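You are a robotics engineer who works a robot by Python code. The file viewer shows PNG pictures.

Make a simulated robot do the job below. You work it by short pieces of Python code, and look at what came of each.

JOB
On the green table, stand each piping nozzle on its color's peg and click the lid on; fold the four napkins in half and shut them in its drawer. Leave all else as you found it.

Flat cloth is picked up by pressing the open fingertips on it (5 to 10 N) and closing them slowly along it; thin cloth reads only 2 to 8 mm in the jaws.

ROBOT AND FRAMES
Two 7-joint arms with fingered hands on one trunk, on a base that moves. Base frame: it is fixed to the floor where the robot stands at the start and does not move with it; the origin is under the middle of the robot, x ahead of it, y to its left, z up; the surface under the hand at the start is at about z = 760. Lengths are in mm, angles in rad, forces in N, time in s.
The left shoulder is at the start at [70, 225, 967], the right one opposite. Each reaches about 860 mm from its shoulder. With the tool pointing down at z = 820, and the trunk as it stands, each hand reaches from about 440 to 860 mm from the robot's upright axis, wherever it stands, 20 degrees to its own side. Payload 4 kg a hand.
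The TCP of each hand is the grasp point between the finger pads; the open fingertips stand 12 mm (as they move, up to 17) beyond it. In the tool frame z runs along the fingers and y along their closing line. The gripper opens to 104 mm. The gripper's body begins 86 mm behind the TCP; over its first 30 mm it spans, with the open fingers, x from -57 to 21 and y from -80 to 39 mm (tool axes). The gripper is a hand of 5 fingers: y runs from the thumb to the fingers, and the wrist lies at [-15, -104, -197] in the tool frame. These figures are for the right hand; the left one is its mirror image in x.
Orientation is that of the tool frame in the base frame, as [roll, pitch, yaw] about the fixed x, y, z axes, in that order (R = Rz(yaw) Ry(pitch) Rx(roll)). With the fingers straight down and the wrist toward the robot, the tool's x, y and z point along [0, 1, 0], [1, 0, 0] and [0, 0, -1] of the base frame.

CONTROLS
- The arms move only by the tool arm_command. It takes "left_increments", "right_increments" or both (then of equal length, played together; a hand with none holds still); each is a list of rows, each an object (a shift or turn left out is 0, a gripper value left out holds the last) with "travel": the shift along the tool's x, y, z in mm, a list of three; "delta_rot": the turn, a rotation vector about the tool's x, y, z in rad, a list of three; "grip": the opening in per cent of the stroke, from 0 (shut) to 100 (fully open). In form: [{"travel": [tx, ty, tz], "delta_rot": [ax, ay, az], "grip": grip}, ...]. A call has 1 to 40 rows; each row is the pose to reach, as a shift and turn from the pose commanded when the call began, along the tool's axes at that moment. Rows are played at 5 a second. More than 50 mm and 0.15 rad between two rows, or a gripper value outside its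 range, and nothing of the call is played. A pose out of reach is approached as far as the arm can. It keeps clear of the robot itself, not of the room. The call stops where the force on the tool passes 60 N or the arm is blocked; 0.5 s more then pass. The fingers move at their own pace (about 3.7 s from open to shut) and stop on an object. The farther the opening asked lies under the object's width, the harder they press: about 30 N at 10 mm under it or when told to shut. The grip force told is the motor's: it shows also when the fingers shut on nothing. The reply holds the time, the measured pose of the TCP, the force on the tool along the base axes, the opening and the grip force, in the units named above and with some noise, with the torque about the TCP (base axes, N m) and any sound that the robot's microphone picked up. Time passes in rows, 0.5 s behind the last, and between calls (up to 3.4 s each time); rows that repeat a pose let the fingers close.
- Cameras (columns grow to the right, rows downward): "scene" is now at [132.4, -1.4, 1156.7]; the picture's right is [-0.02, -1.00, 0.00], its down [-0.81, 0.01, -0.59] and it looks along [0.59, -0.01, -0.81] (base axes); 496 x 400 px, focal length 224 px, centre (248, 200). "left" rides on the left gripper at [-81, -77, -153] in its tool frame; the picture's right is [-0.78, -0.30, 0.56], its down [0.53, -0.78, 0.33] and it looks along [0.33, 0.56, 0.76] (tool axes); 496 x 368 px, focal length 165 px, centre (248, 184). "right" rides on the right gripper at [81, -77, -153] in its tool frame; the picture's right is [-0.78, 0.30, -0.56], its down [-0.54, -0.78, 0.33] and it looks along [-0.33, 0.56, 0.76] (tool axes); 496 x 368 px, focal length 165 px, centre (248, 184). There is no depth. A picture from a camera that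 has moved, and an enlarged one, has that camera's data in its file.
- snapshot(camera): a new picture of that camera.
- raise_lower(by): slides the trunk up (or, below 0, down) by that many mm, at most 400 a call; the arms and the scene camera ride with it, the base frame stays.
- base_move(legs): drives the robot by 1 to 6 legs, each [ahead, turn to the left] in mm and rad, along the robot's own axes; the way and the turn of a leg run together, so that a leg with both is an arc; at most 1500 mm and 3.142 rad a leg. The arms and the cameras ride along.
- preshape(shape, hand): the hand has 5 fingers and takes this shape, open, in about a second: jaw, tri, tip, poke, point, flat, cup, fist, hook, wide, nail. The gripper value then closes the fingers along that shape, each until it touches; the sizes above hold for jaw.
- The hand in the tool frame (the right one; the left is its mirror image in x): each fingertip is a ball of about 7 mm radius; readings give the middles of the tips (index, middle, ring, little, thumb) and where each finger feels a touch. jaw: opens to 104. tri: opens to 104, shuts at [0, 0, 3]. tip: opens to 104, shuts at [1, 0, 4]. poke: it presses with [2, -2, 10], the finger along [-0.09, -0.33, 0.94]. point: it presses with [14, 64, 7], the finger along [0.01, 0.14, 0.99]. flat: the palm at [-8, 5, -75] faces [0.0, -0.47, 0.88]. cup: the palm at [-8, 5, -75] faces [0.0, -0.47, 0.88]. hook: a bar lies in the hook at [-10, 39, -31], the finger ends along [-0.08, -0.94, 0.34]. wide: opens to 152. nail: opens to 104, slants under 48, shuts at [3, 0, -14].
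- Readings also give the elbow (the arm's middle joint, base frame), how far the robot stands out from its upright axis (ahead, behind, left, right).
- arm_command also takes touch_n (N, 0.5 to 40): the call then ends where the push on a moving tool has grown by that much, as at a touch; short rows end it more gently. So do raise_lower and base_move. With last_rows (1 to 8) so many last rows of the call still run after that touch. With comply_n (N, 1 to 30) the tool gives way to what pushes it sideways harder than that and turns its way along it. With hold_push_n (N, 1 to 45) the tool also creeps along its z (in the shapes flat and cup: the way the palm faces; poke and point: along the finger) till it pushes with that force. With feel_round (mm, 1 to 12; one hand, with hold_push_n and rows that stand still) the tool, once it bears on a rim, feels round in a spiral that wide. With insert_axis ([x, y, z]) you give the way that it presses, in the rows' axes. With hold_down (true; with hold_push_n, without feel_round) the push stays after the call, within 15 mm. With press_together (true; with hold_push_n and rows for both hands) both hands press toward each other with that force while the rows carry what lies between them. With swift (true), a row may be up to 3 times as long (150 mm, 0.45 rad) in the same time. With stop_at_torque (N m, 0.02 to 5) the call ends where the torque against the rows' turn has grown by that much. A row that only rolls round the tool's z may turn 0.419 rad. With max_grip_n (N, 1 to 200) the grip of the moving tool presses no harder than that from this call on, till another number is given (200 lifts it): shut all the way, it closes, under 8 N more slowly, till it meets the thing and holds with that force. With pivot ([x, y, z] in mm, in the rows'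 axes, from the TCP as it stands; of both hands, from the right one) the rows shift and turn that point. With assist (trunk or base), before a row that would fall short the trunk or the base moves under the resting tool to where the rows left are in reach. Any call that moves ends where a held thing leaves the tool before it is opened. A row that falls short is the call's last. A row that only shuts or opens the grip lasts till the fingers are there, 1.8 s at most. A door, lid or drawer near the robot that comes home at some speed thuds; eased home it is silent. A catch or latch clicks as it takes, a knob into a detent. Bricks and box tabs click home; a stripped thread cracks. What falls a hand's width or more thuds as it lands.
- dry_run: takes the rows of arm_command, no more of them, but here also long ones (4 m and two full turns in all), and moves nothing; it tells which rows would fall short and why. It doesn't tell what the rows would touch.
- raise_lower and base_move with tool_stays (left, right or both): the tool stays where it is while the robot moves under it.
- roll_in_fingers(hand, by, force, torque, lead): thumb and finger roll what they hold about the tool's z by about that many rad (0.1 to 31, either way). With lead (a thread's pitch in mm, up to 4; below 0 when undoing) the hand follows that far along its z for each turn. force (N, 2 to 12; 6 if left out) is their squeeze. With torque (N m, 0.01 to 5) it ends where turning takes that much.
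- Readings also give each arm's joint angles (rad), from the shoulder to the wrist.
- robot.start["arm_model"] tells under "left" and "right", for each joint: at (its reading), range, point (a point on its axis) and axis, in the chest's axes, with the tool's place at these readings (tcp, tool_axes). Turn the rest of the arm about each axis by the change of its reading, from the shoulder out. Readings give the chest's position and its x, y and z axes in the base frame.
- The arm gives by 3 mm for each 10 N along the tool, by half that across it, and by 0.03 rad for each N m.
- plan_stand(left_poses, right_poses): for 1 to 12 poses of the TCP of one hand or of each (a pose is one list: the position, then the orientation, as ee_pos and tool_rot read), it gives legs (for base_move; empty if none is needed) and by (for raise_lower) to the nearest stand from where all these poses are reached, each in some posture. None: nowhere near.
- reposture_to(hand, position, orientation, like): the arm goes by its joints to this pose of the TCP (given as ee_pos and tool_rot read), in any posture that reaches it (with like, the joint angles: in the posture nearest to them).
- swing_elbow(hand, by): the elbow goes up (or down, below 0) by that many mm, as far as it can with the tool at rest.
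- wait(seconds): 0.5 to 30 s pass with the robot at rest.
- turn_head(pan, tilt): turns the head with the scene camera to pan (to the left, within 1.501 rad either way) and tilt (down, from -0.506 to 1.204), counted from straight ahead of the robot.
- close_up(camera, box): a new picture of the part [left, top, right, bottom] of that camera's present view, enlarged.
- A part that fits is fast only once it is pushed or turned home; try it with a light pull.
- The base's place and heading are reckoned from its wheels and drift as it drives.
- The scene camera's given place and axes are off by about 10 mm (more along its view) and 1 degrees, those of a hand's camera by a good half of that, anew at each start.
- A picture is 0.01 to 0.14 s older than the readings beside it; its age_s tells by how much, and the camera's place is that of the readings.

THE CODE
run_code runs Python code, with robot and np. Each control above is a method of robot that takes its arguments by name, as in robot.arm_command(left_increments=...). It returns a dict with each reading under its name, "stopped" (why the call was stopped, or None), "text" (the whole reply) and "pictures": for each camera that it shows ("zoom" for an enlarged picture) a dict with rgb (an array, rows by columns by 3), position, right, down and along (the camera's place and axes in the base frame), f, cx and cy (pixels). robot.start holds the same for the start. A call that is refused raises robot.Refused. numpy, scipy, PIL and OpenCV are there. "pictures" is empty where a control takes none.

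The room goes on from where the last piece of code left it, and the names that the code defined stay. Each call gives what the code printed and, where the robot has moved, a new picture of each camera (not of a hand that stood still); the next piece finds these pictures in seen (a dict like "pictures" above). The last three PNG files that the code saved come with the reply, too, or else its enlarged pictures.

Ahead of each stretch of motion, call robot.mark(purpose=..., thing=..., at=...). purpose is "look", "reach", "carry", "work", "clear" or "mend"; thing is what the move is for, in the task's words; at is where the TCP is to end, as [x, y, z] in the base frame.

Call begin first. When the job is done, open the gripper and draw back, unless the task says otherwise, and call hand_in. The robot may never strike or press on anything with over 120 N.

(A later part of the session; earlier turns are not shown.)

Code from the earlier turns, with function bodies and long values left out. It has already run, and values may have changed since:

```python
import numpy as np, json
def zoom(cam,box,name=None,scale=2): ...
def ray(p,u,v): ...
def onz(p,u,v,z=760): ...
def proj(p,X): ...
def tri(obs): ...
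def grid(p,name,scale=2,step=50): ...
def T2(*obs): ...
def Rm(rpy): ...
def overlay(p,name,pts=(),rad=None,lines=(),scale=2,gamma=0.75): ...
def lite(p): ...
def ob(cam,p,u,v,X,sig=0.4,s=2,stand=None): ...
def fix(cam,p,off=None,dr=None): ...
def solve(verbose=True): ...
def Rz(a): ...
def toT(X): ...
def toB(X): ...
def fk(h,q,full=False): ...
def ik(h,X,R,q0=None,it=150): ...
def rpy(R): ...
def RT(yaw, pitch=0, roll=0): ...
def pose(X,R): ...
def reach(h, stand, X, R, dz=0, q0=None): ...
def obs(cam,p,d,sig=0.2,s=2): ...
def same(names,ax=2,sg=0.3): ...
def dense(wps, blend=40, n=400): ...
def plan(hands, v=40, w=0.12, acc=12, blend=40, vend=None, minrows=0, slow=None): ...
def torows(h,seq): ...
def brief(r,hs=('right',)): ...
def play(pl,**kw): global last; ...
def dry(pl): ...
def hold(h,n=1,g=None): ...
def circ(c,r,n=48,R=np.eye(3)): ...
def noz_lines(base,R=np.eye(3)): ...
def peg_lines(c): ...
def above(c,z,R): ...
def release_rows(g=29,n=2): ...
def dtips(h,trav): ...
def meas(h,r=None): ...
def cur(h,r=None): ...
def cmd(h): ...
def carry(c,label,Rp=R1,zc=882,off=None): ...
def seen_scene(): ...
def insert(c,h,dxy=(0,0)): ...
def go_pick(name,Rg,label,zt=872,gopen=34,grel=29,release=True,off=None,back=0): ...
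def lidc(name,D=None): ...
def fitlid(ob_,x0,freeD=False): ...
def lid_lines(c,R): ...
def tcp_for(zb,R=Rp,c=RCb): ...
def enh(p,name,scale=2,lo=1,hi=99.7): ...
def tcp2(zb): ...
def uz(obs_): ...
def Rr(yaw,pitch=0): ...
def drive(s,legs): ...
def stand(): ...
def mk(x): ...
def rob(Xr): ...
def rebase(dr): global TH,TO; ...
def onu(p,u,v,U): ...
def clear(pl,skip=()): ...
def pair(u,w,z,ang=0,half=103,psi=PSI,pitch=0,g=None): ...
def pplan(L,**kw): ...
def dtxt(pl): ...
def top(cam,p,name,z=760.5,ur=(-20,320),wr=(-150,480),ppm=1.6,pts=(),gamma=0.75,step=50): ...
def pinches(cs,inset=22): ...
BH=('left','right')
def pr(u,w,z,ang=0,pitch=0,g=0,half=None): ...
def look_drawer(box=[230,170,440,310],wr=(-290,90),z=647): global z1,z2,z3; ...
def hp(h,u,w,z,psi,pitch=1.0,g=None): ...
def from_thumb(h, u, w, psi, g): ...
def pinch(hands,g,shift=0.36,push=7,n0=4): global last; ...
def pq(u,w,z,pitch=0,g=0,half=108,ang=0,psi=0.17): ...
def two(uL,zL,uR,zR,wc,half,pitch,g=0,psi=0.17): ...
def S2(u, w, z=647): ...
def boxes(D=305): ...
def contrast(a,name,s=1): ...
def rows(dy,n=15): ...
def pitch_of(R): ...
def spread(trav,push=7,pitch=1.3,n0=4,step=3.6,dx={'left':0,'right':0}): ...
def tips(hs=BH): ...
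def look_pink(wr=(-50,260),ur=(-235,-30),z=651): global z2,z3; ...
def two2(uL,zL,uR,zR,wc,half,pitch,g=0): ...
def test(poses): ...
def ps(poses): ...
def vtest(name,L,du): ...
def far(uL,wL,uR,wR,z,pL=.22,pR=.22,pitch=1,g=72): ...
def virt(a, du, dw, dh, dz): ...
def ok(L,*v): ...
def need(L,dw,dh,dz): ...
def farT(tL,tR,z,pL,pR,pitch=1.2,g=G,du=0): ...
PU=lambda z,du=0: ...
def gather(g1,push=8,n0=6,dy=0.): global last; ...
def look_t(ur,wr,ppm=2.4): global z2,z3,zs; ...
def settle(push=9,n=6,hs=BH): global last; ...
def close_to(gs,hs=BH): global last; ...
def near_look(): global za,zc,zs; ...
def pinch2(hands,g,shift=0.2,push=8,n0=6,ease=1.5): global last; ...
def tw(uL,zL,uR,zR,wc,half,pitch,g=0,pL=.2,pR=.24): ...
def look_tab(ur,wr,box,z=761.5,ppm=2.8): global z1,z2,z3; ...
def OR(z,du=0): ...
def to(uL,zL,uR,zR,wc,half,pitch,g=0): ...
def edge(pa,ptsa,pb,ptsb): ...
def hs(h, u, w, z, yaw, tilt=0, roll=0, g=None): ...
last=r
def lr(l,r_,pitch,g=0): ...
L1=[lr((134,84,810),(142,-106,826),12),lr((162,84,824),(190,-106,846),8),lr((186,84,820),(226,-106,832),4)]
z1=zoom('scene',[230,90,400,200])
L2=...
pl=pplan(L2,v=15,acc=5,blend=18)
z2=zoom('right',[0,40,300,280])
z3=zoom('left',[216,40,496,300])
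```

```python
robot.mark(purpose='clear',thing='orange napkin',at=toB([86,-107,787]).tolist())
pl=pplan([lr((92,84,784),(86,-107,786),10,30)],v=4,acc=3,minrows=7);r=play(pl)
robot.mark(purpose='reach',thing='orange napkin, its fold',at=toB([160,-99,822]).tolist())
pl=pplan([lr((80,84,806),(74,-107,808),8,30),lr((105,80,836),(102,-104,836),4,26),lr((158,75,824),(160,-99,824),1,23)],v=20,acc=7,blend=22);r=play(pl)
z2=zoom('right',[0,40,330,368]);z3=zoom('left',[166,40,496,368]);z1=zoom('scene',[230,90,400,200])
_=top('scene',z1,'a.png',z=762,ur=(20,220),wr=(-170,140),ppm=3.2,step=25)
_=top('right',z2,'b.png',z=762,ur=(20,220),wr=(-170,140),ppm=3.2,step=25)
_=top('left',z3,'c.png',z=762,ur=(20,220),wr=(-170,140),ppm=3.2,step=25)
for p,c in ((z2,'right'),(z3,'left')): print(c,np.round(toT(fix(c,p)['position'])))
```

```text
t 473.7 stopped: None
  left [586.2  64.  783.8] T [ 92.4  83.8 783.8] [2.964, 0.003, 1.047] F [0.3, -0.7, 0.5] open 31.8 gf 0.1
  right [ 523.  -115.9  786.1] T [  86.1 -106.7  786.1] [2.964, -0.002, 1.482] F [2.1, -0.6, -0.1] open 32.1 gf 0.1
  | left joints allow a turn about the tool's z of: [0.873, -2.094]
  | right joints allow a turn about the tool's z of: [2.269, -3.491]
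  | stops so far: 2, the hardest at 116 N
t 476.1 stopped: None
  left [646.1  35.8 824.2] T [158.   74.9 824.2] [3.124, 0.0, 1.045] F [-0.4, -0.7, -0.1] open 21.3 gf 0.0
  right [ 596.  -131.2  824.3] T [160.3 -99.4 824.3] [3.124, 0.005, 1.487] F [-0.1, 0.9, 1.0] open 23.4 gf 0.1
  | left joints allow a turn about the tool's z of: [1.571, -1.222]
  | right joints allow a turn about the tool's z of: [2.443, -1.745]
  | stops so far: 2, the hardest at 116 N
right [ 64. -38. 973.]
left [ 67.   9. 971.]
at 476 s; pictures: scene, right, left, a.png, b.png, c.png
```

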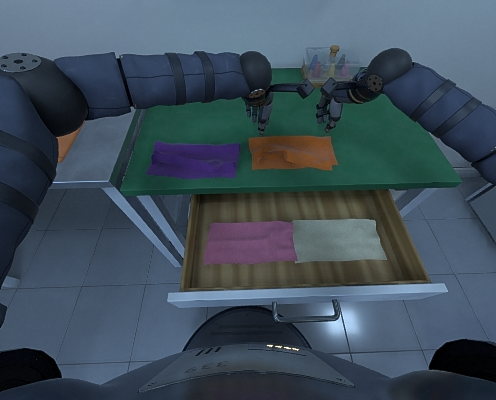

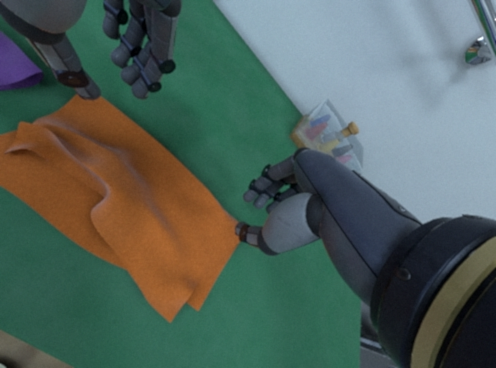

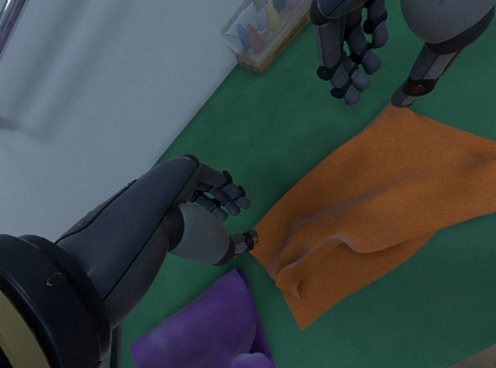

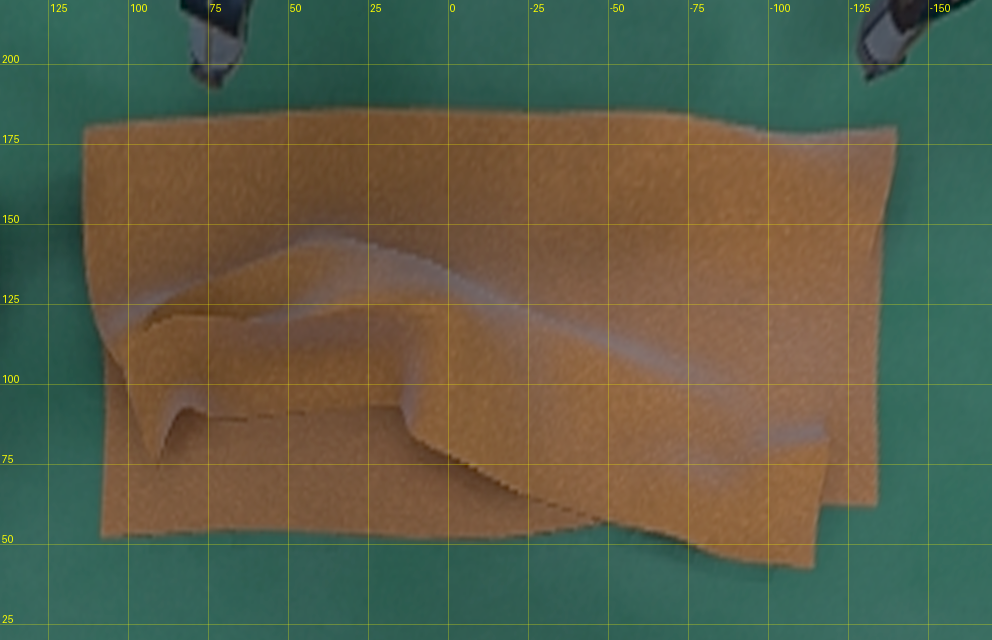

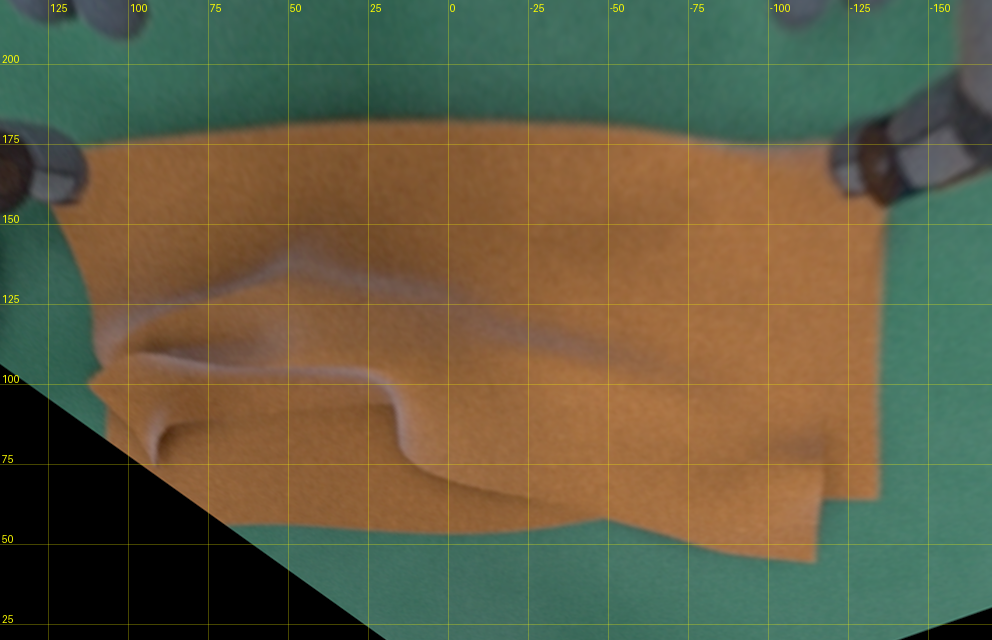

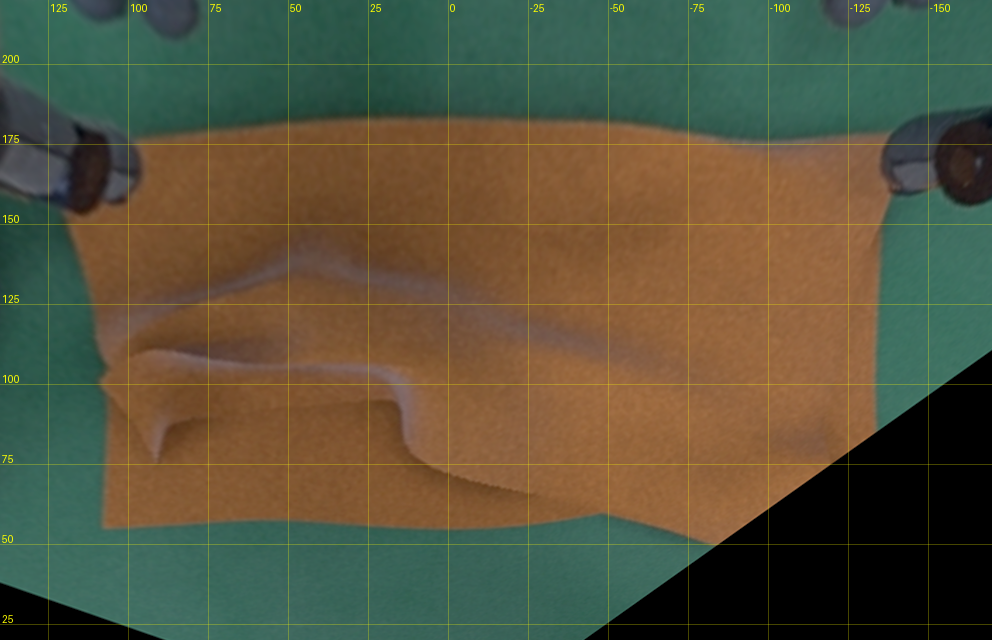

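```python
def pinch3(hands,g,shift,push=6,n0=6,ease=3.):
    global last
    stroke=g*1.04;n=max(2,int(round(stroke/5.6)));K={}
    for h in hands:
        rr=[{'travel':[0,0,0]} for i in range(n0)]
        for i in range(n): rr.append({'travel':[0,-shift[h]*stroke*(i+1)/n,-ease*max(0,(i+1-(n-2))/2)],'grip':0.})
        K[h+'_increments']=rr
    r=robot.arm_command(**K,hold_push_n=push,max_grip_n=200);last=r;brief(r,hands);tips(hands);return r
robot.mark(purpose='reach',thing='orange napkin, its fold',at=toB([164,-99,773]).tolist())
pl=pplan([lr((167,75,777),(164,-99,777),1,23)],v=14,acc=6);r=play(pl,touch_n=None) if False else play(pl)
tips()
z2=zoom('right',[60,60,330,300]);z3=zoom('left',[166,60,436,300]);enh(z2,'b.png');enh(z3,'c.png')
```

```text
t 477.6 stopped: None
  left [654.3  33.4 776.5] T [166.5  75.1 776.5] [3.124, 0.0, 1.045] F [0.1, 0.3, -0.7] open 21.3 gf 0.0
  right [ 599.8 -132.9  776.2] T [164.5 -99.9 776.2] [3.124, 0.003, 1.489] F [-0.2, 0.0, 2.3] open 23.4 gf 0.1
  | left joints allow a turn about the tool's z of: [1.396, -1.047]
  | right joints allow a turn about the tool's z of: [2.269, -1.571]
  | stops so far: 2, the hardest at 116 N
left [[184.0, 66.0, 773.0], [188.0, 82.0, 772.0], [191.0, 97.0, 775.0], [197.0, 112.0, 790.0], [148.0, 79.0, 773.0]]
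right [[182.0, -90.0, 772.0], [185.0, -108.0, 772.0], [190.0, -123.0, 776.0], [196.0, -136.0, 790.0], [146.0, -104.0, 773.0]]
at 478 s; pictures: scene, right, left, b.png, c.png
```

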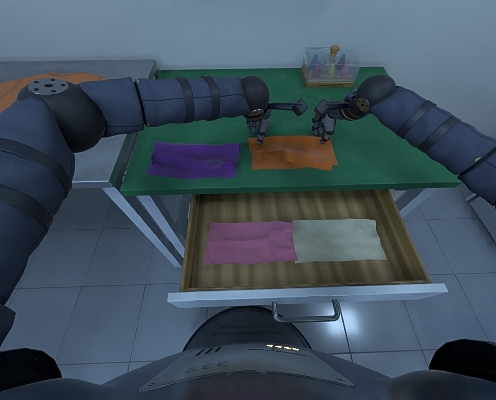

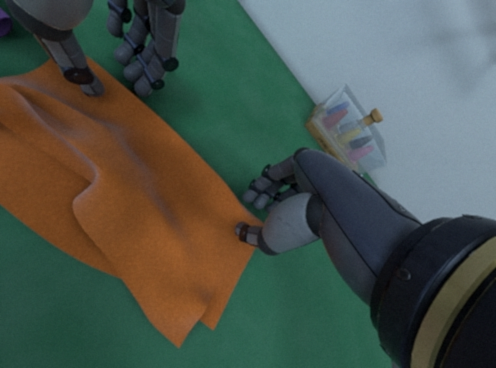

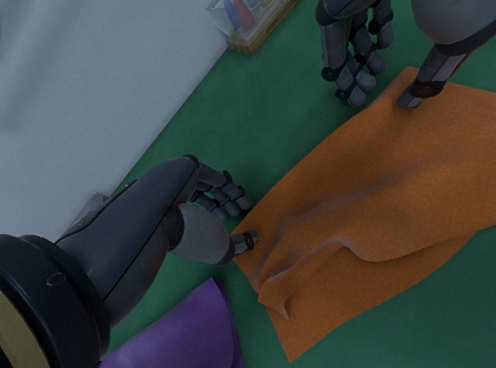

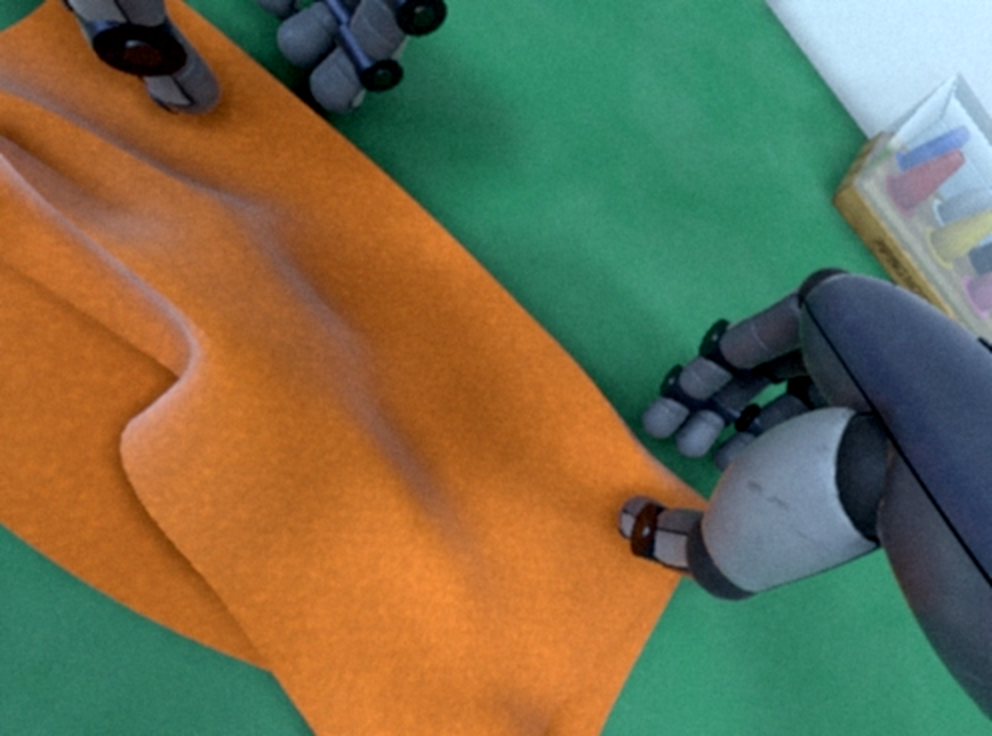

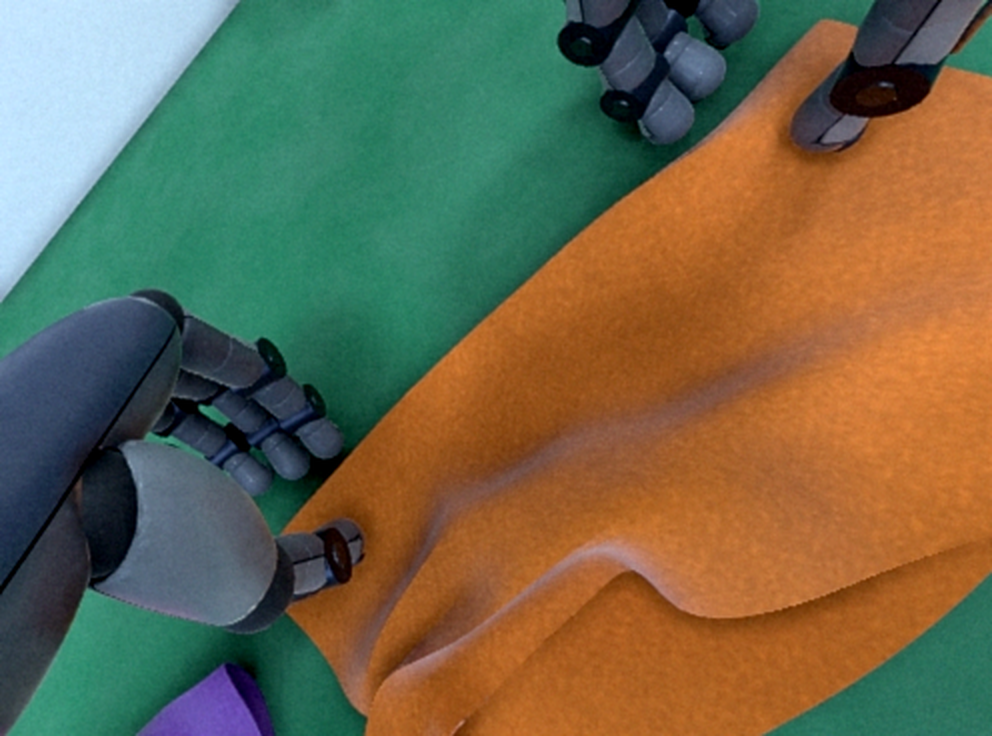

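```python
r=pinch3(BH,23,{'left':0.2,'right':0.0})
z2=zoom('right',[60,60,330,300]);z3=zoom('left',[166,60,436,300]);enh(z2,'b.png');enh(z3,'c.png')
```

```text
t 480.1 stopped: None
  left [650.7  35.7 773.5] T [162.4  76.2 773.5] [3.122, 0.0, 1.045] F [0.5, 0.4, 3.3] open 0.0 gf 10.8
  right [ 600.3 -131.8  775. ] T [164.6 -98.7 775. ] [3.122, 0.003, 1.489] F [-1.0, 0.2, 3.2] open 0.0 gf 4.5
  | left joints allow a turn about the tool's z of: [1.396, -1.222]
  | right joints allow a turn about the tool's z of: [2.269, -1.571]
  | stops so far: 2, the hardest at 116 N
left [[164.0, 69.0, 769.0], [165.0, 87.0, 770.0], [169.0, 104.0, 773.0], [179.0, 117.0, 786.0], [152.0, 78.0, 769.0]]
right [[166.0, -92.0, 771.0], [173.0, -108.0, 770.0], [171.0, -126.0, 774.0], [182.0, -139.0, 787.0], [155.0, -102.0, 771.0]]
at 481 s; pictures: scene, right, left, b.png, c.png
```

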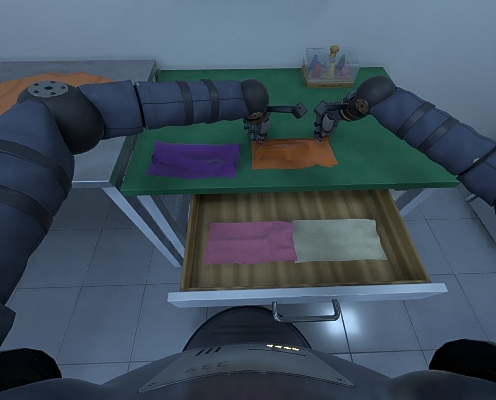

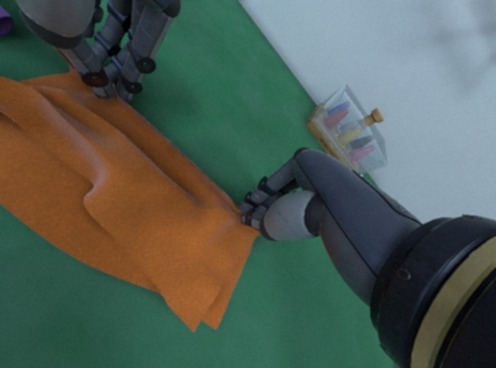

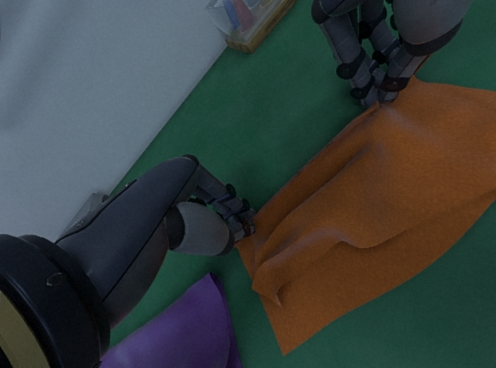

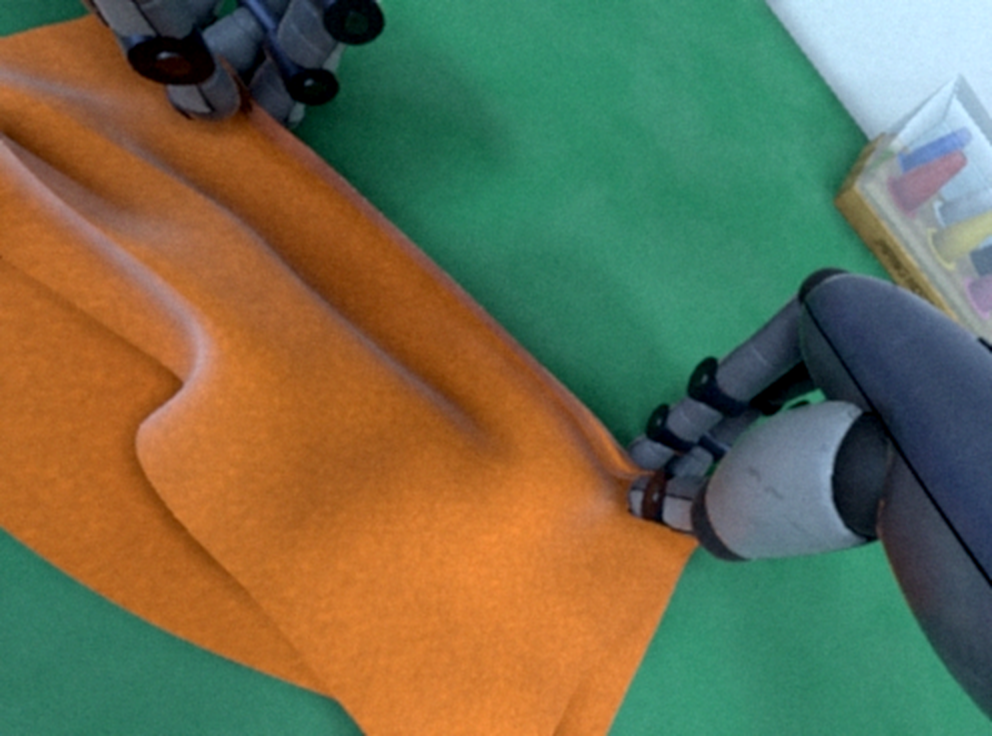

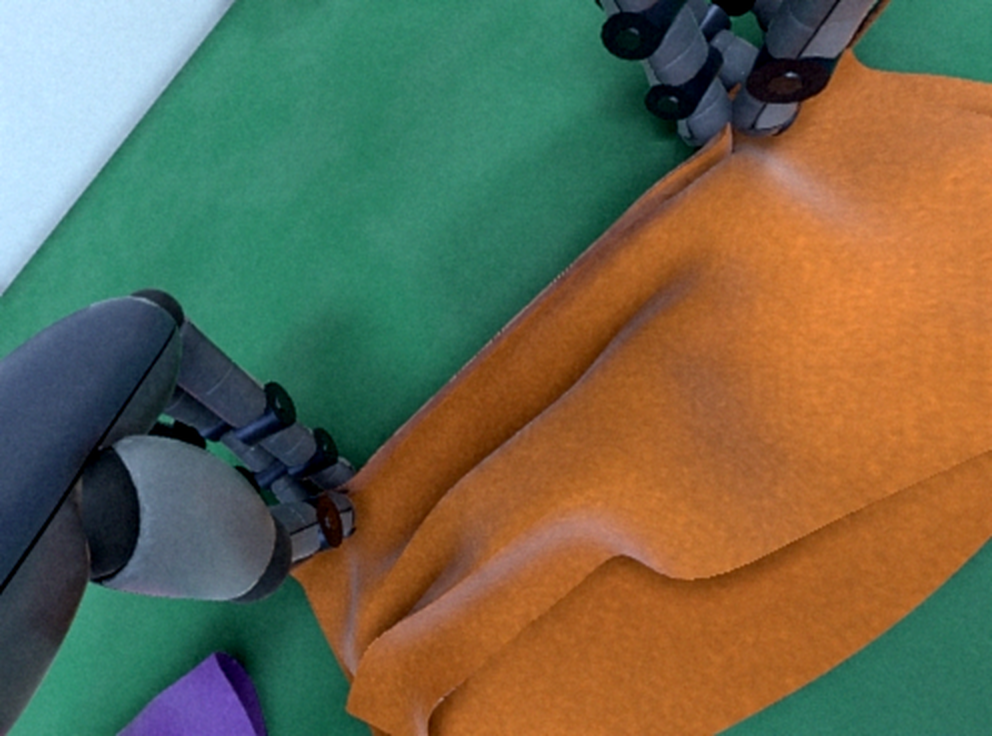

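```python
robot.mark(purpose='carry',thing='orange napkin',at=toB([70,-110,915]).tolist())
pl=pplan([lr((160,76,800),(162,-99,800),0),lr((125,74,870),(125,-101,870),-5),lr((70,65,915),(70,-110,915),-10)],v=20,acc=4,blend=35);r=play(pl)
z1=zoom('scene',[230,70,400,210]);z2=zoom('right',[0,40,330,368]);z3=zoom('left',[166,40,496,368]);enh(z1,'a.png');enh(z2,'b.png');enh(z3,'c.png')
```

```text
t 484.3 stopped: None
  left [560.   52.6 914.1] T [ 70.8  65.1 914.1] [-2.967, 0.0, 1.047] F [-1.4, -1.2, -0.1] open 0.0 gf 29.8
  right [ 507.4 -114.6  914.3] T [  70.8 -110.2  914.3] [-2.969, 0.002, 1.486] F [2.1, 1.0, -1.0] open 0.0 gf 29.9
  | left joints allow a turn about the tool's z of: [1.92, -1.396]
  | right joints allow a turn about the tool's z of: [2.618, -1.92]
  | stops so far: 2, the hardest at 116 N
at 485 s; pictures: scene, right, left, a.png, b.png, c.png
```

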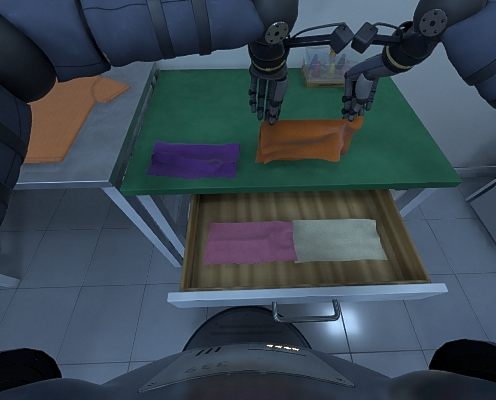

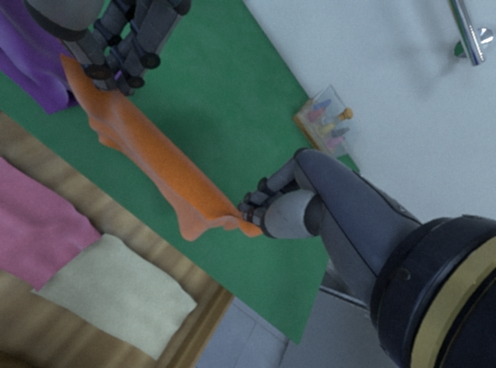

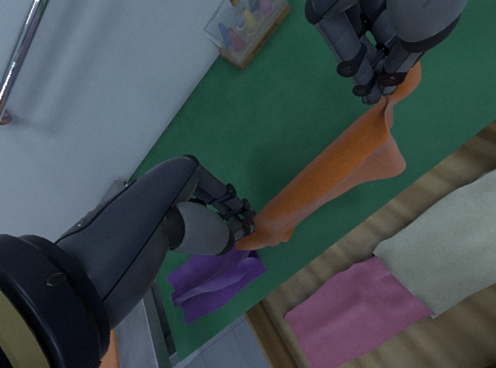

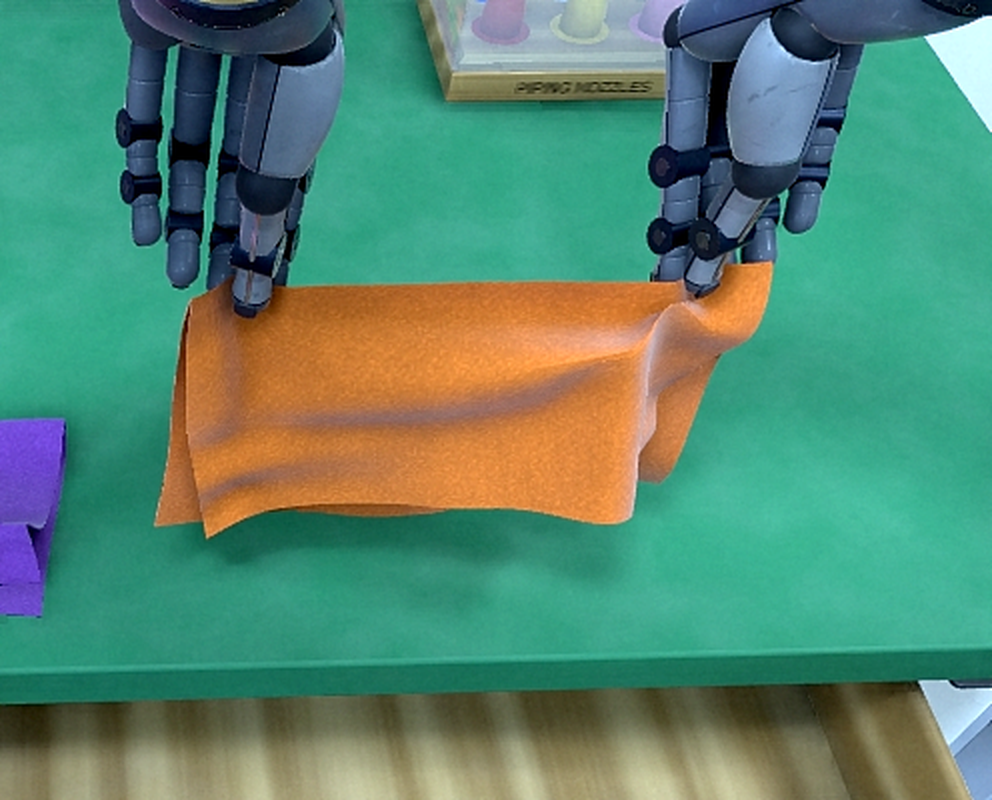

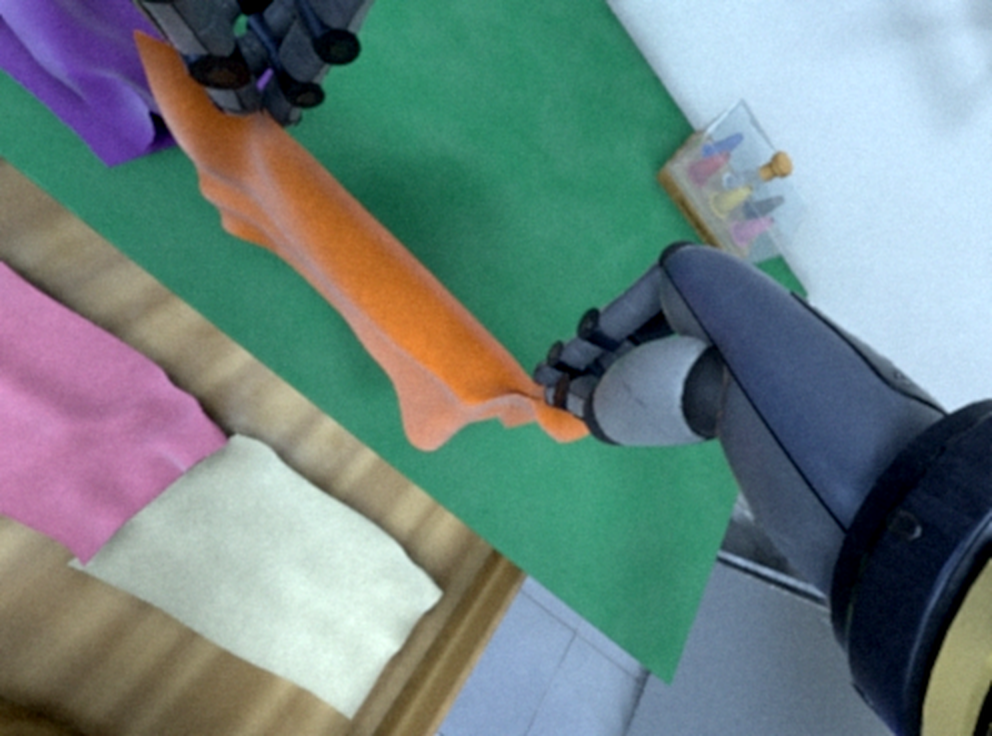

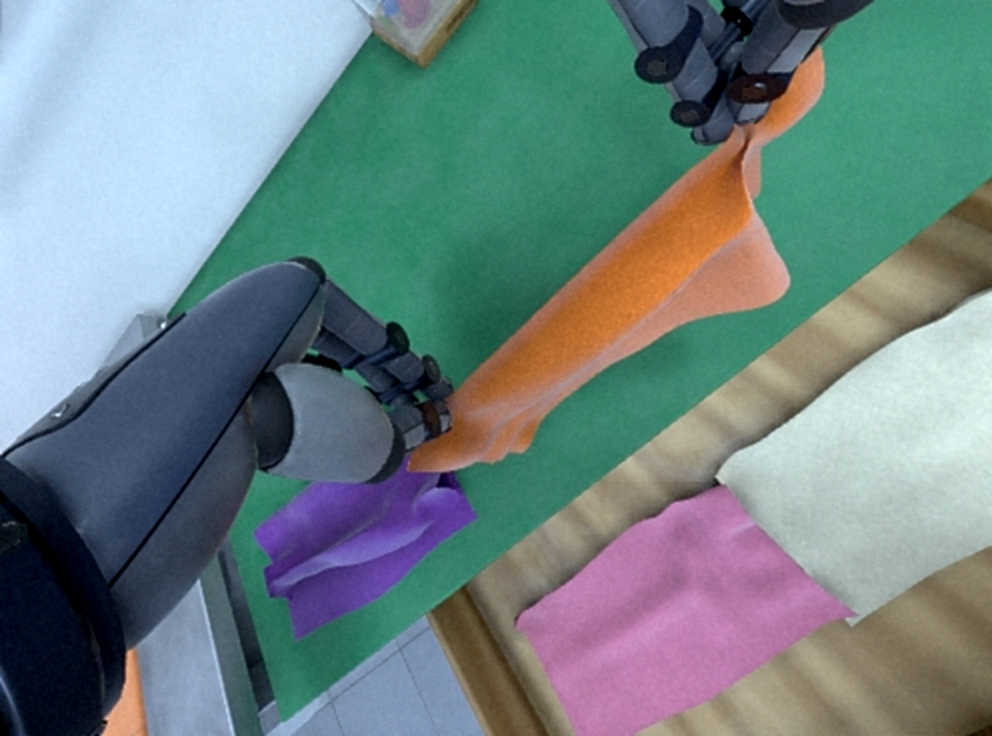

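```python
y1=zoom('scene',[305,105,380,170]);y2=zoom('right',[160,180,280,260]);y3=zoom('left',[340,50,440,200]);enh(y1,'a.png');enh(y2,'b.png');enh(y3,'c.png')
print(last['right_fingertips'],last['left_fingertips'])
```

```text
[[7.3, 3.1, 3.5], [-14.1, 3.7, 3.8], [-27.6, -1.0, -0.3], [-42.3, 2.0, -12.5], [-2.4, -1.8, 1.5]] [[-7.8, 4.0, 4.3], [11.4, -0.1, 3.4], [28.0, -0.3, 0.6], [42.7, 1.7, -12.0], [-0.9, -8.1, 2.8]]
at 485 s; pictures: a.png, b.png, c.png
```

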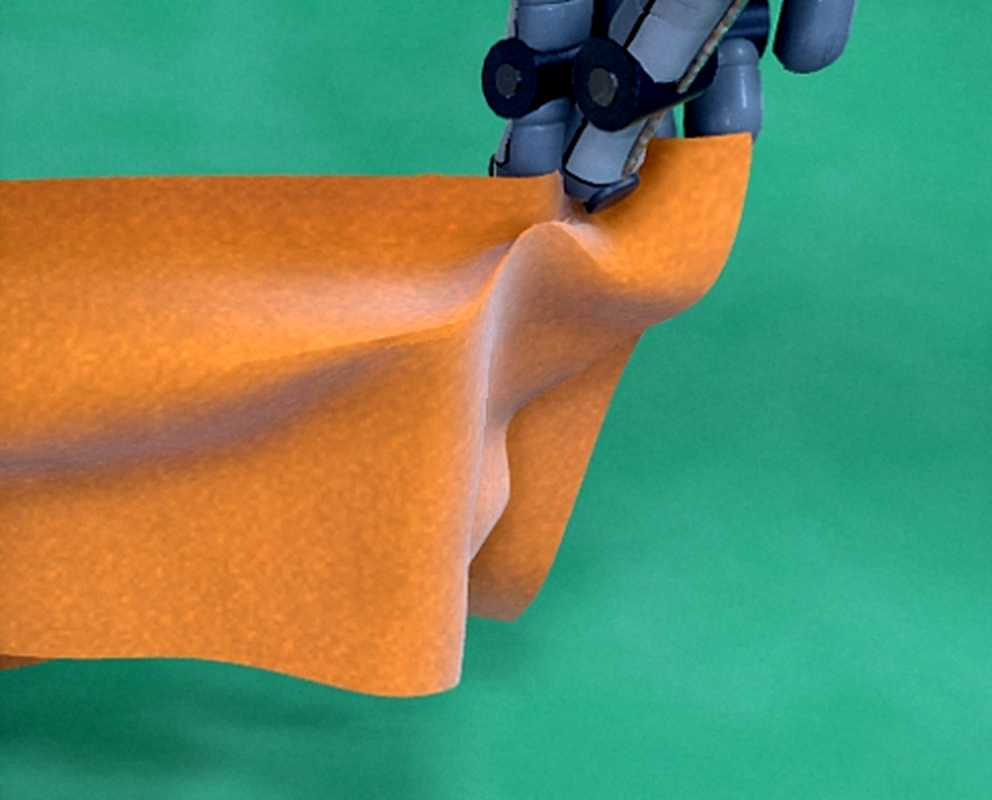

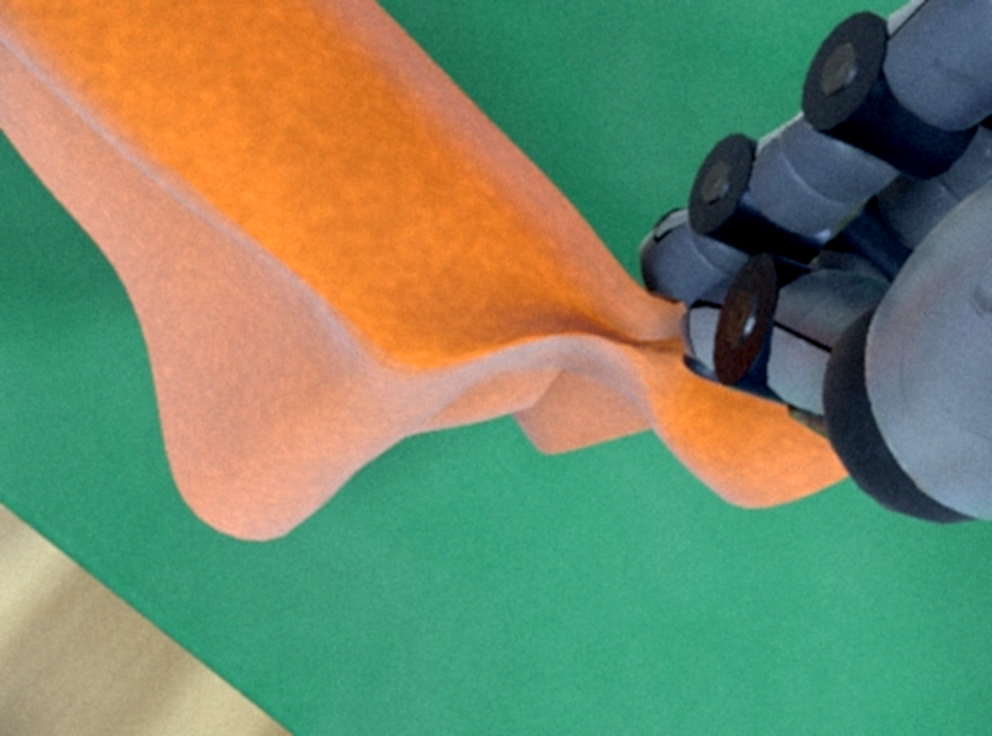

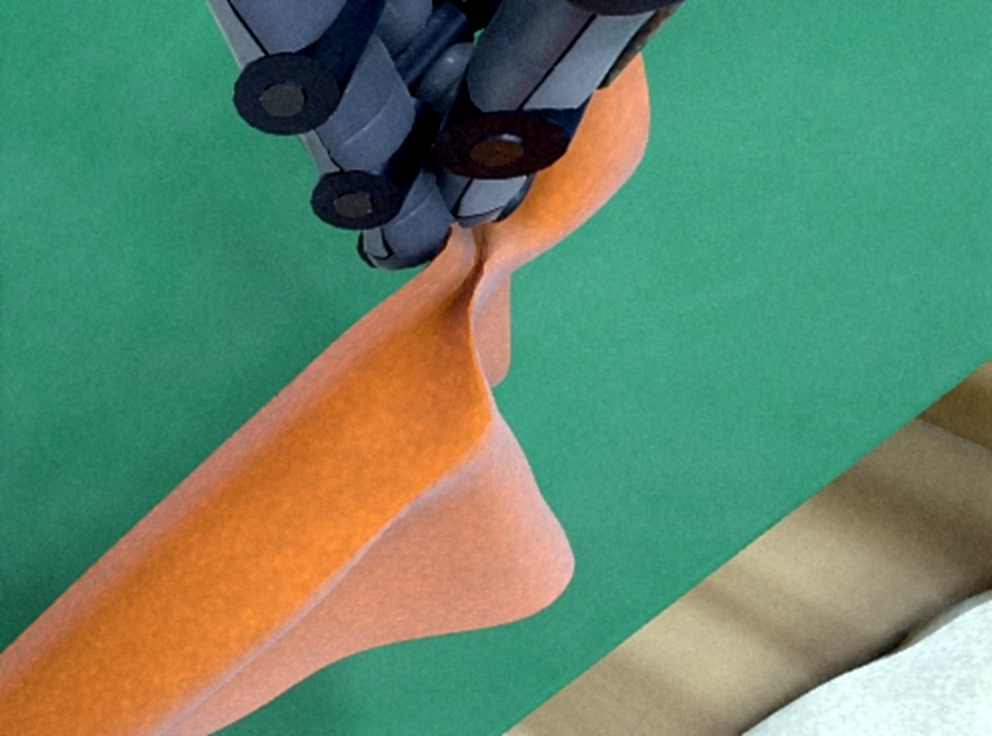

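```python
f1,f2,f3=fix('scene',y1),fix('right',y2),fix('left',y3)
for n,o in {'flute':[(f1,420,694),(f2,255,540),(f3,574,570)],'lowC':[(f1,518,620),(f2,548,455),(f3,497,387)],'foldR':[(f1,750,135),(f3,640,55)],'bulge':[(f1,715,285),(f2,750,507),(f3,645,150)]}.items():
    X,e=T2(*o);print(n,np.round(toT(X)),e)
print('top edge')
edge(f2,[(845,478),(750,507),(690,465),(650,415),(600,375),(560,372),(535,400),(500,415),(440,428),(405,438)],f1,[(750,135),(742,210),(715,285),(650,325),(585,365),(520,405),(505,440),(508,495),(470,560),(465,640)])
print('flute ridge')
edge(f2,[(640,350),(560,335),(480,355),(410,372),(330,450),(255,540)],f1,[(570,222),(530,230),(495,285),(470,330),(450,450),(435,600),(420,694)])
g1,g2,g3=fix('scene',z1),fix('right',z2),fix('left',z3)
for n,o in {'A':[(g1,207,539),(g2,223,228),(g3,527,452)]}.items():
    X,e=T2(*o);print(n,np.round(toT(X)),e)
```

```text
flute [ 16. -99. 827.] [3.0, 2.0, 1.2]
lowC [  66. -143.  795.] [2.1, 2.6, 0.6]
foldR [  64. -135.  920.] [1.8, 1.8]
bulge [  59. -142.  891.] [0.1, 0.6, 0.6]
top edge
(845, 478) [  63.2 -137.9  916.2] [0.0, 0.0]
(750, 507) [  58.  -140.5  893. ] [0.0, 0.0]
(690, 465) [  59.6 -133.6  882.1] [0.0, 0.0]
(650, 415) [  65.  -128.7  868.6] [0.0, 0.0]
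(600, 375) [  67.4 -121.6  857.3] [0.0, 0.0]
(560, 372) [  65.8 -118.8  847.4] [0.0, 0.0]
(535, 400) [  54.4 -111.8  867.1] [0.0, 0.0]
(500, 415) [  48.7 -108.4  868.3] [0.0, 0.0]
(440, 428) [  47.7 -112.4  832.1] [0.0, 0.0]
(405, 438) [  41.1 -107.4  838.9] [0.8, 0.8]
flute ridge
(640, 350) [  59.7 -106.7  905.5] [0.0, 0.0]
(560, 335) [ 54.5 -97.4 902.3] [0.0, 0.0]
(480, 355) [ 45.9 -91.1 899.6] [0.0, 0.0]
(410, 372) [ 37.7 -85.4 901. ] [0.5, 0.5]
(330, 450) [ 21.7 -78.1 924.5] [0.0, 0.0]
(255, 540) [  9.5 -73.4 944.7] [0.0, 0.0]
A [ 39.  77. 797.] [0.9, 1.3, 2.1]
at 485 s; pictures: none, as the robot has not moved
```

```python
robot.mark(purpose='carry',thing='orange napkin',at=toB([-166,-208,812]).tolist())
pl=pplan([lr((-50,10,905),(-50,-166,905),-14),lr((-140,-28,862),(-140,-204,862),-17),lr((-166,-32,812),(-166,-208,812),-18)],v=24,acc=4,blend=45)
print(len(pl['left']),dtxt(pl));clear(pl)
```

```text
18 every row is in reach
left {}
right {}
at 485 s; pictures: scene
```

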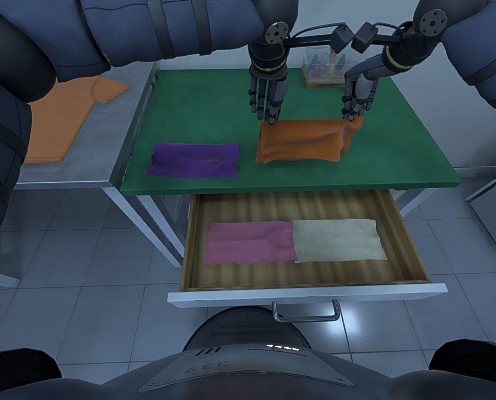

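```python
pl=pplan([lr((-50,10,905),(-50,-166,905),-14),lr((-138,-28,862),(-138,-204,862),-17),lr((-160,-32,806),(-160,-208,806),-18)],v=24,acc=4,blend=45)
r=play(pl)
z1=zoom('scene',[270,170,440,310]);z2=zoom('right',[0,40,330,368]);z3=zoom('left',[166,40,496,368]);enh(z1,'a.png');enh(z2,'b.png');enh(z3,'c.png')
```

```text
t 488.8 stopped: None
  left [310.9  28.6 805.9] T [-159.6  -32.6  805.9] [-2.829, -0.003, 1.046] F [-0.2, -3.1, -0.3] open 0.0 gf 29.5
  right [ 258.8 -138.5  805.8] T [-159.1 -207.6  805.8] [-2.827, 0.0, 1.487] F [1.0, 1.8, 1.2] open 0.0 gf 30.0
  | left joints allow a turn about the tool's z of: [2.793, -0.698]
  | right joints allow a turn about the tool's z of: [1.047, -3.665]
  | stops so far: 2, the hardest at 116 N
at 490 s; pictures: scene, right, left, a.png, b.png, c.png
```

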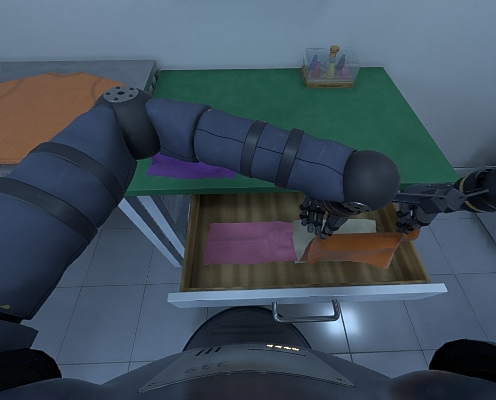

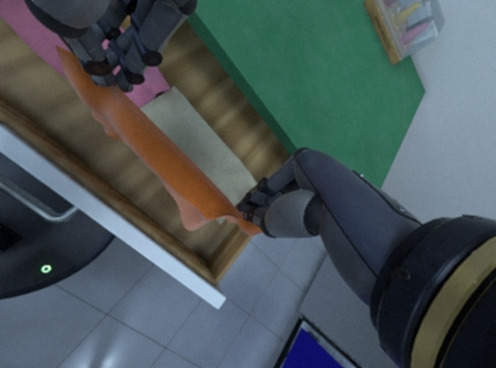

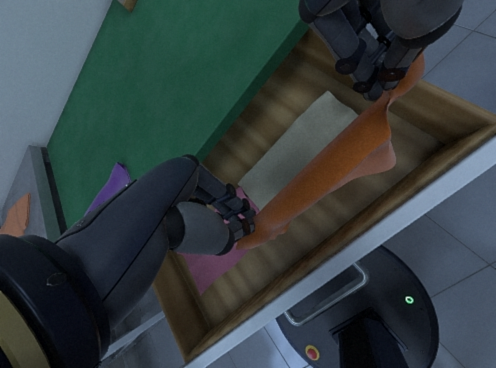

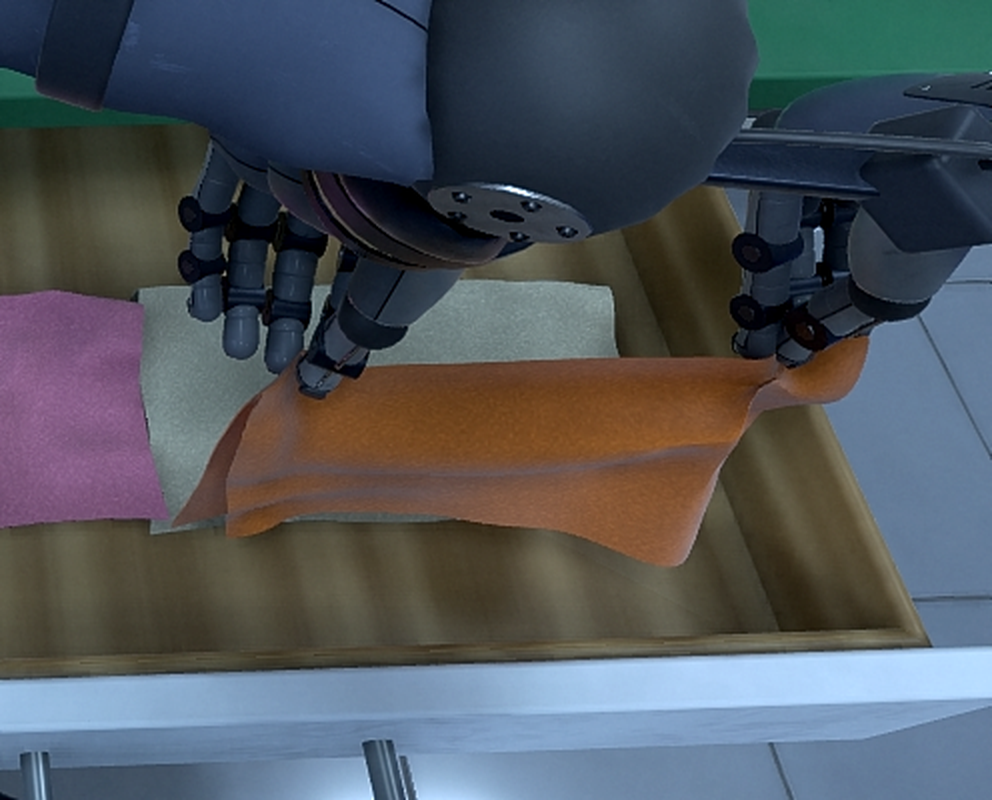

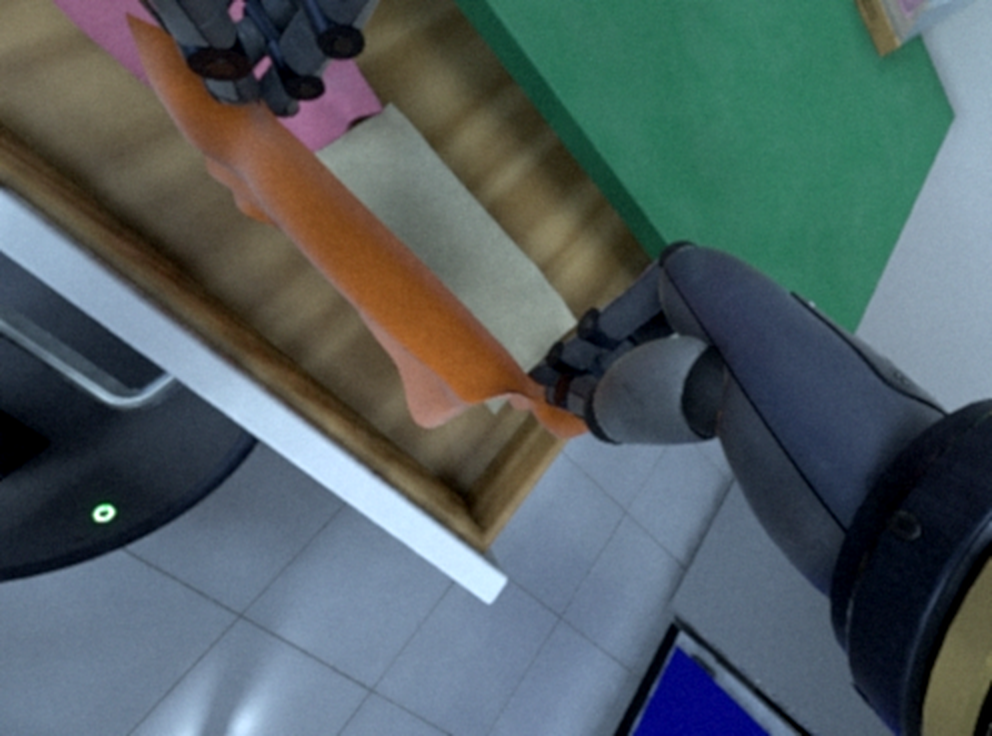

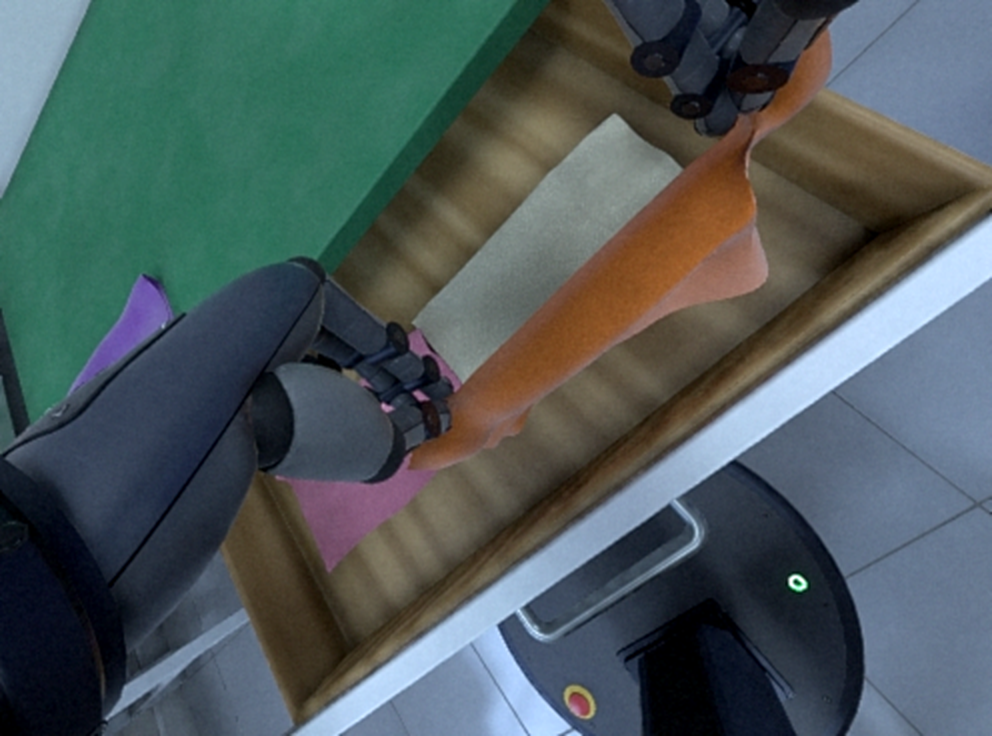

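```python
robot.mark(purpose='carry',thing='orange napkin',at=toB([-72,-208,686]).tolist())
pl=pplan([lr((-163,-32,782),(-170,-208,782),-16),lr((-122,-32,743),(-126,-208,743),-8),lr((-86,-32,705),(-87,-208,705),-2),lr((-72,-32,686),(-72,-208,686),-1)],v=15,acc=4,blend=18)
print(len(pl['left']),dtxt(pl));clear(pl)
r=play(pl)
look_drawer([270,170,440,310],(-290,60),z=654)
```

```text
14 every row is in reach
left {'table': (12, 13, (13.0, 44.0, -50.0))}
right {'wallR': (18, 11, (-43.0, 20.0, -15.0)), 'table': (12, 13, (-13.0, 44.0, -50.0))}
t 493.1 stopped: None
  left [394.4   3.1 686.4] T [-72.3 -31.9 686.4] [-3.121, 0.004, 1.044] F [-0.2, -1.9, 0.1] open 0.0 gf 29.8
  right [ 342.3 -164.7  685.8] T [ -71.6 -207.6  685.8] [-3.119, -0.002, 1.485] F [0.5, 1.8, 1.1] open 0.0 gf 29.6
  | left joints allow a turn about the tool's z of: [2.618, -0.524]
  | right joints allow a turn about the tool's z of: [2.269, -0.175]
  | stops so far: 2, the hardest at 116 N
at 493 s; pictures: scene, right, left, a.png, b.png, c.png
```

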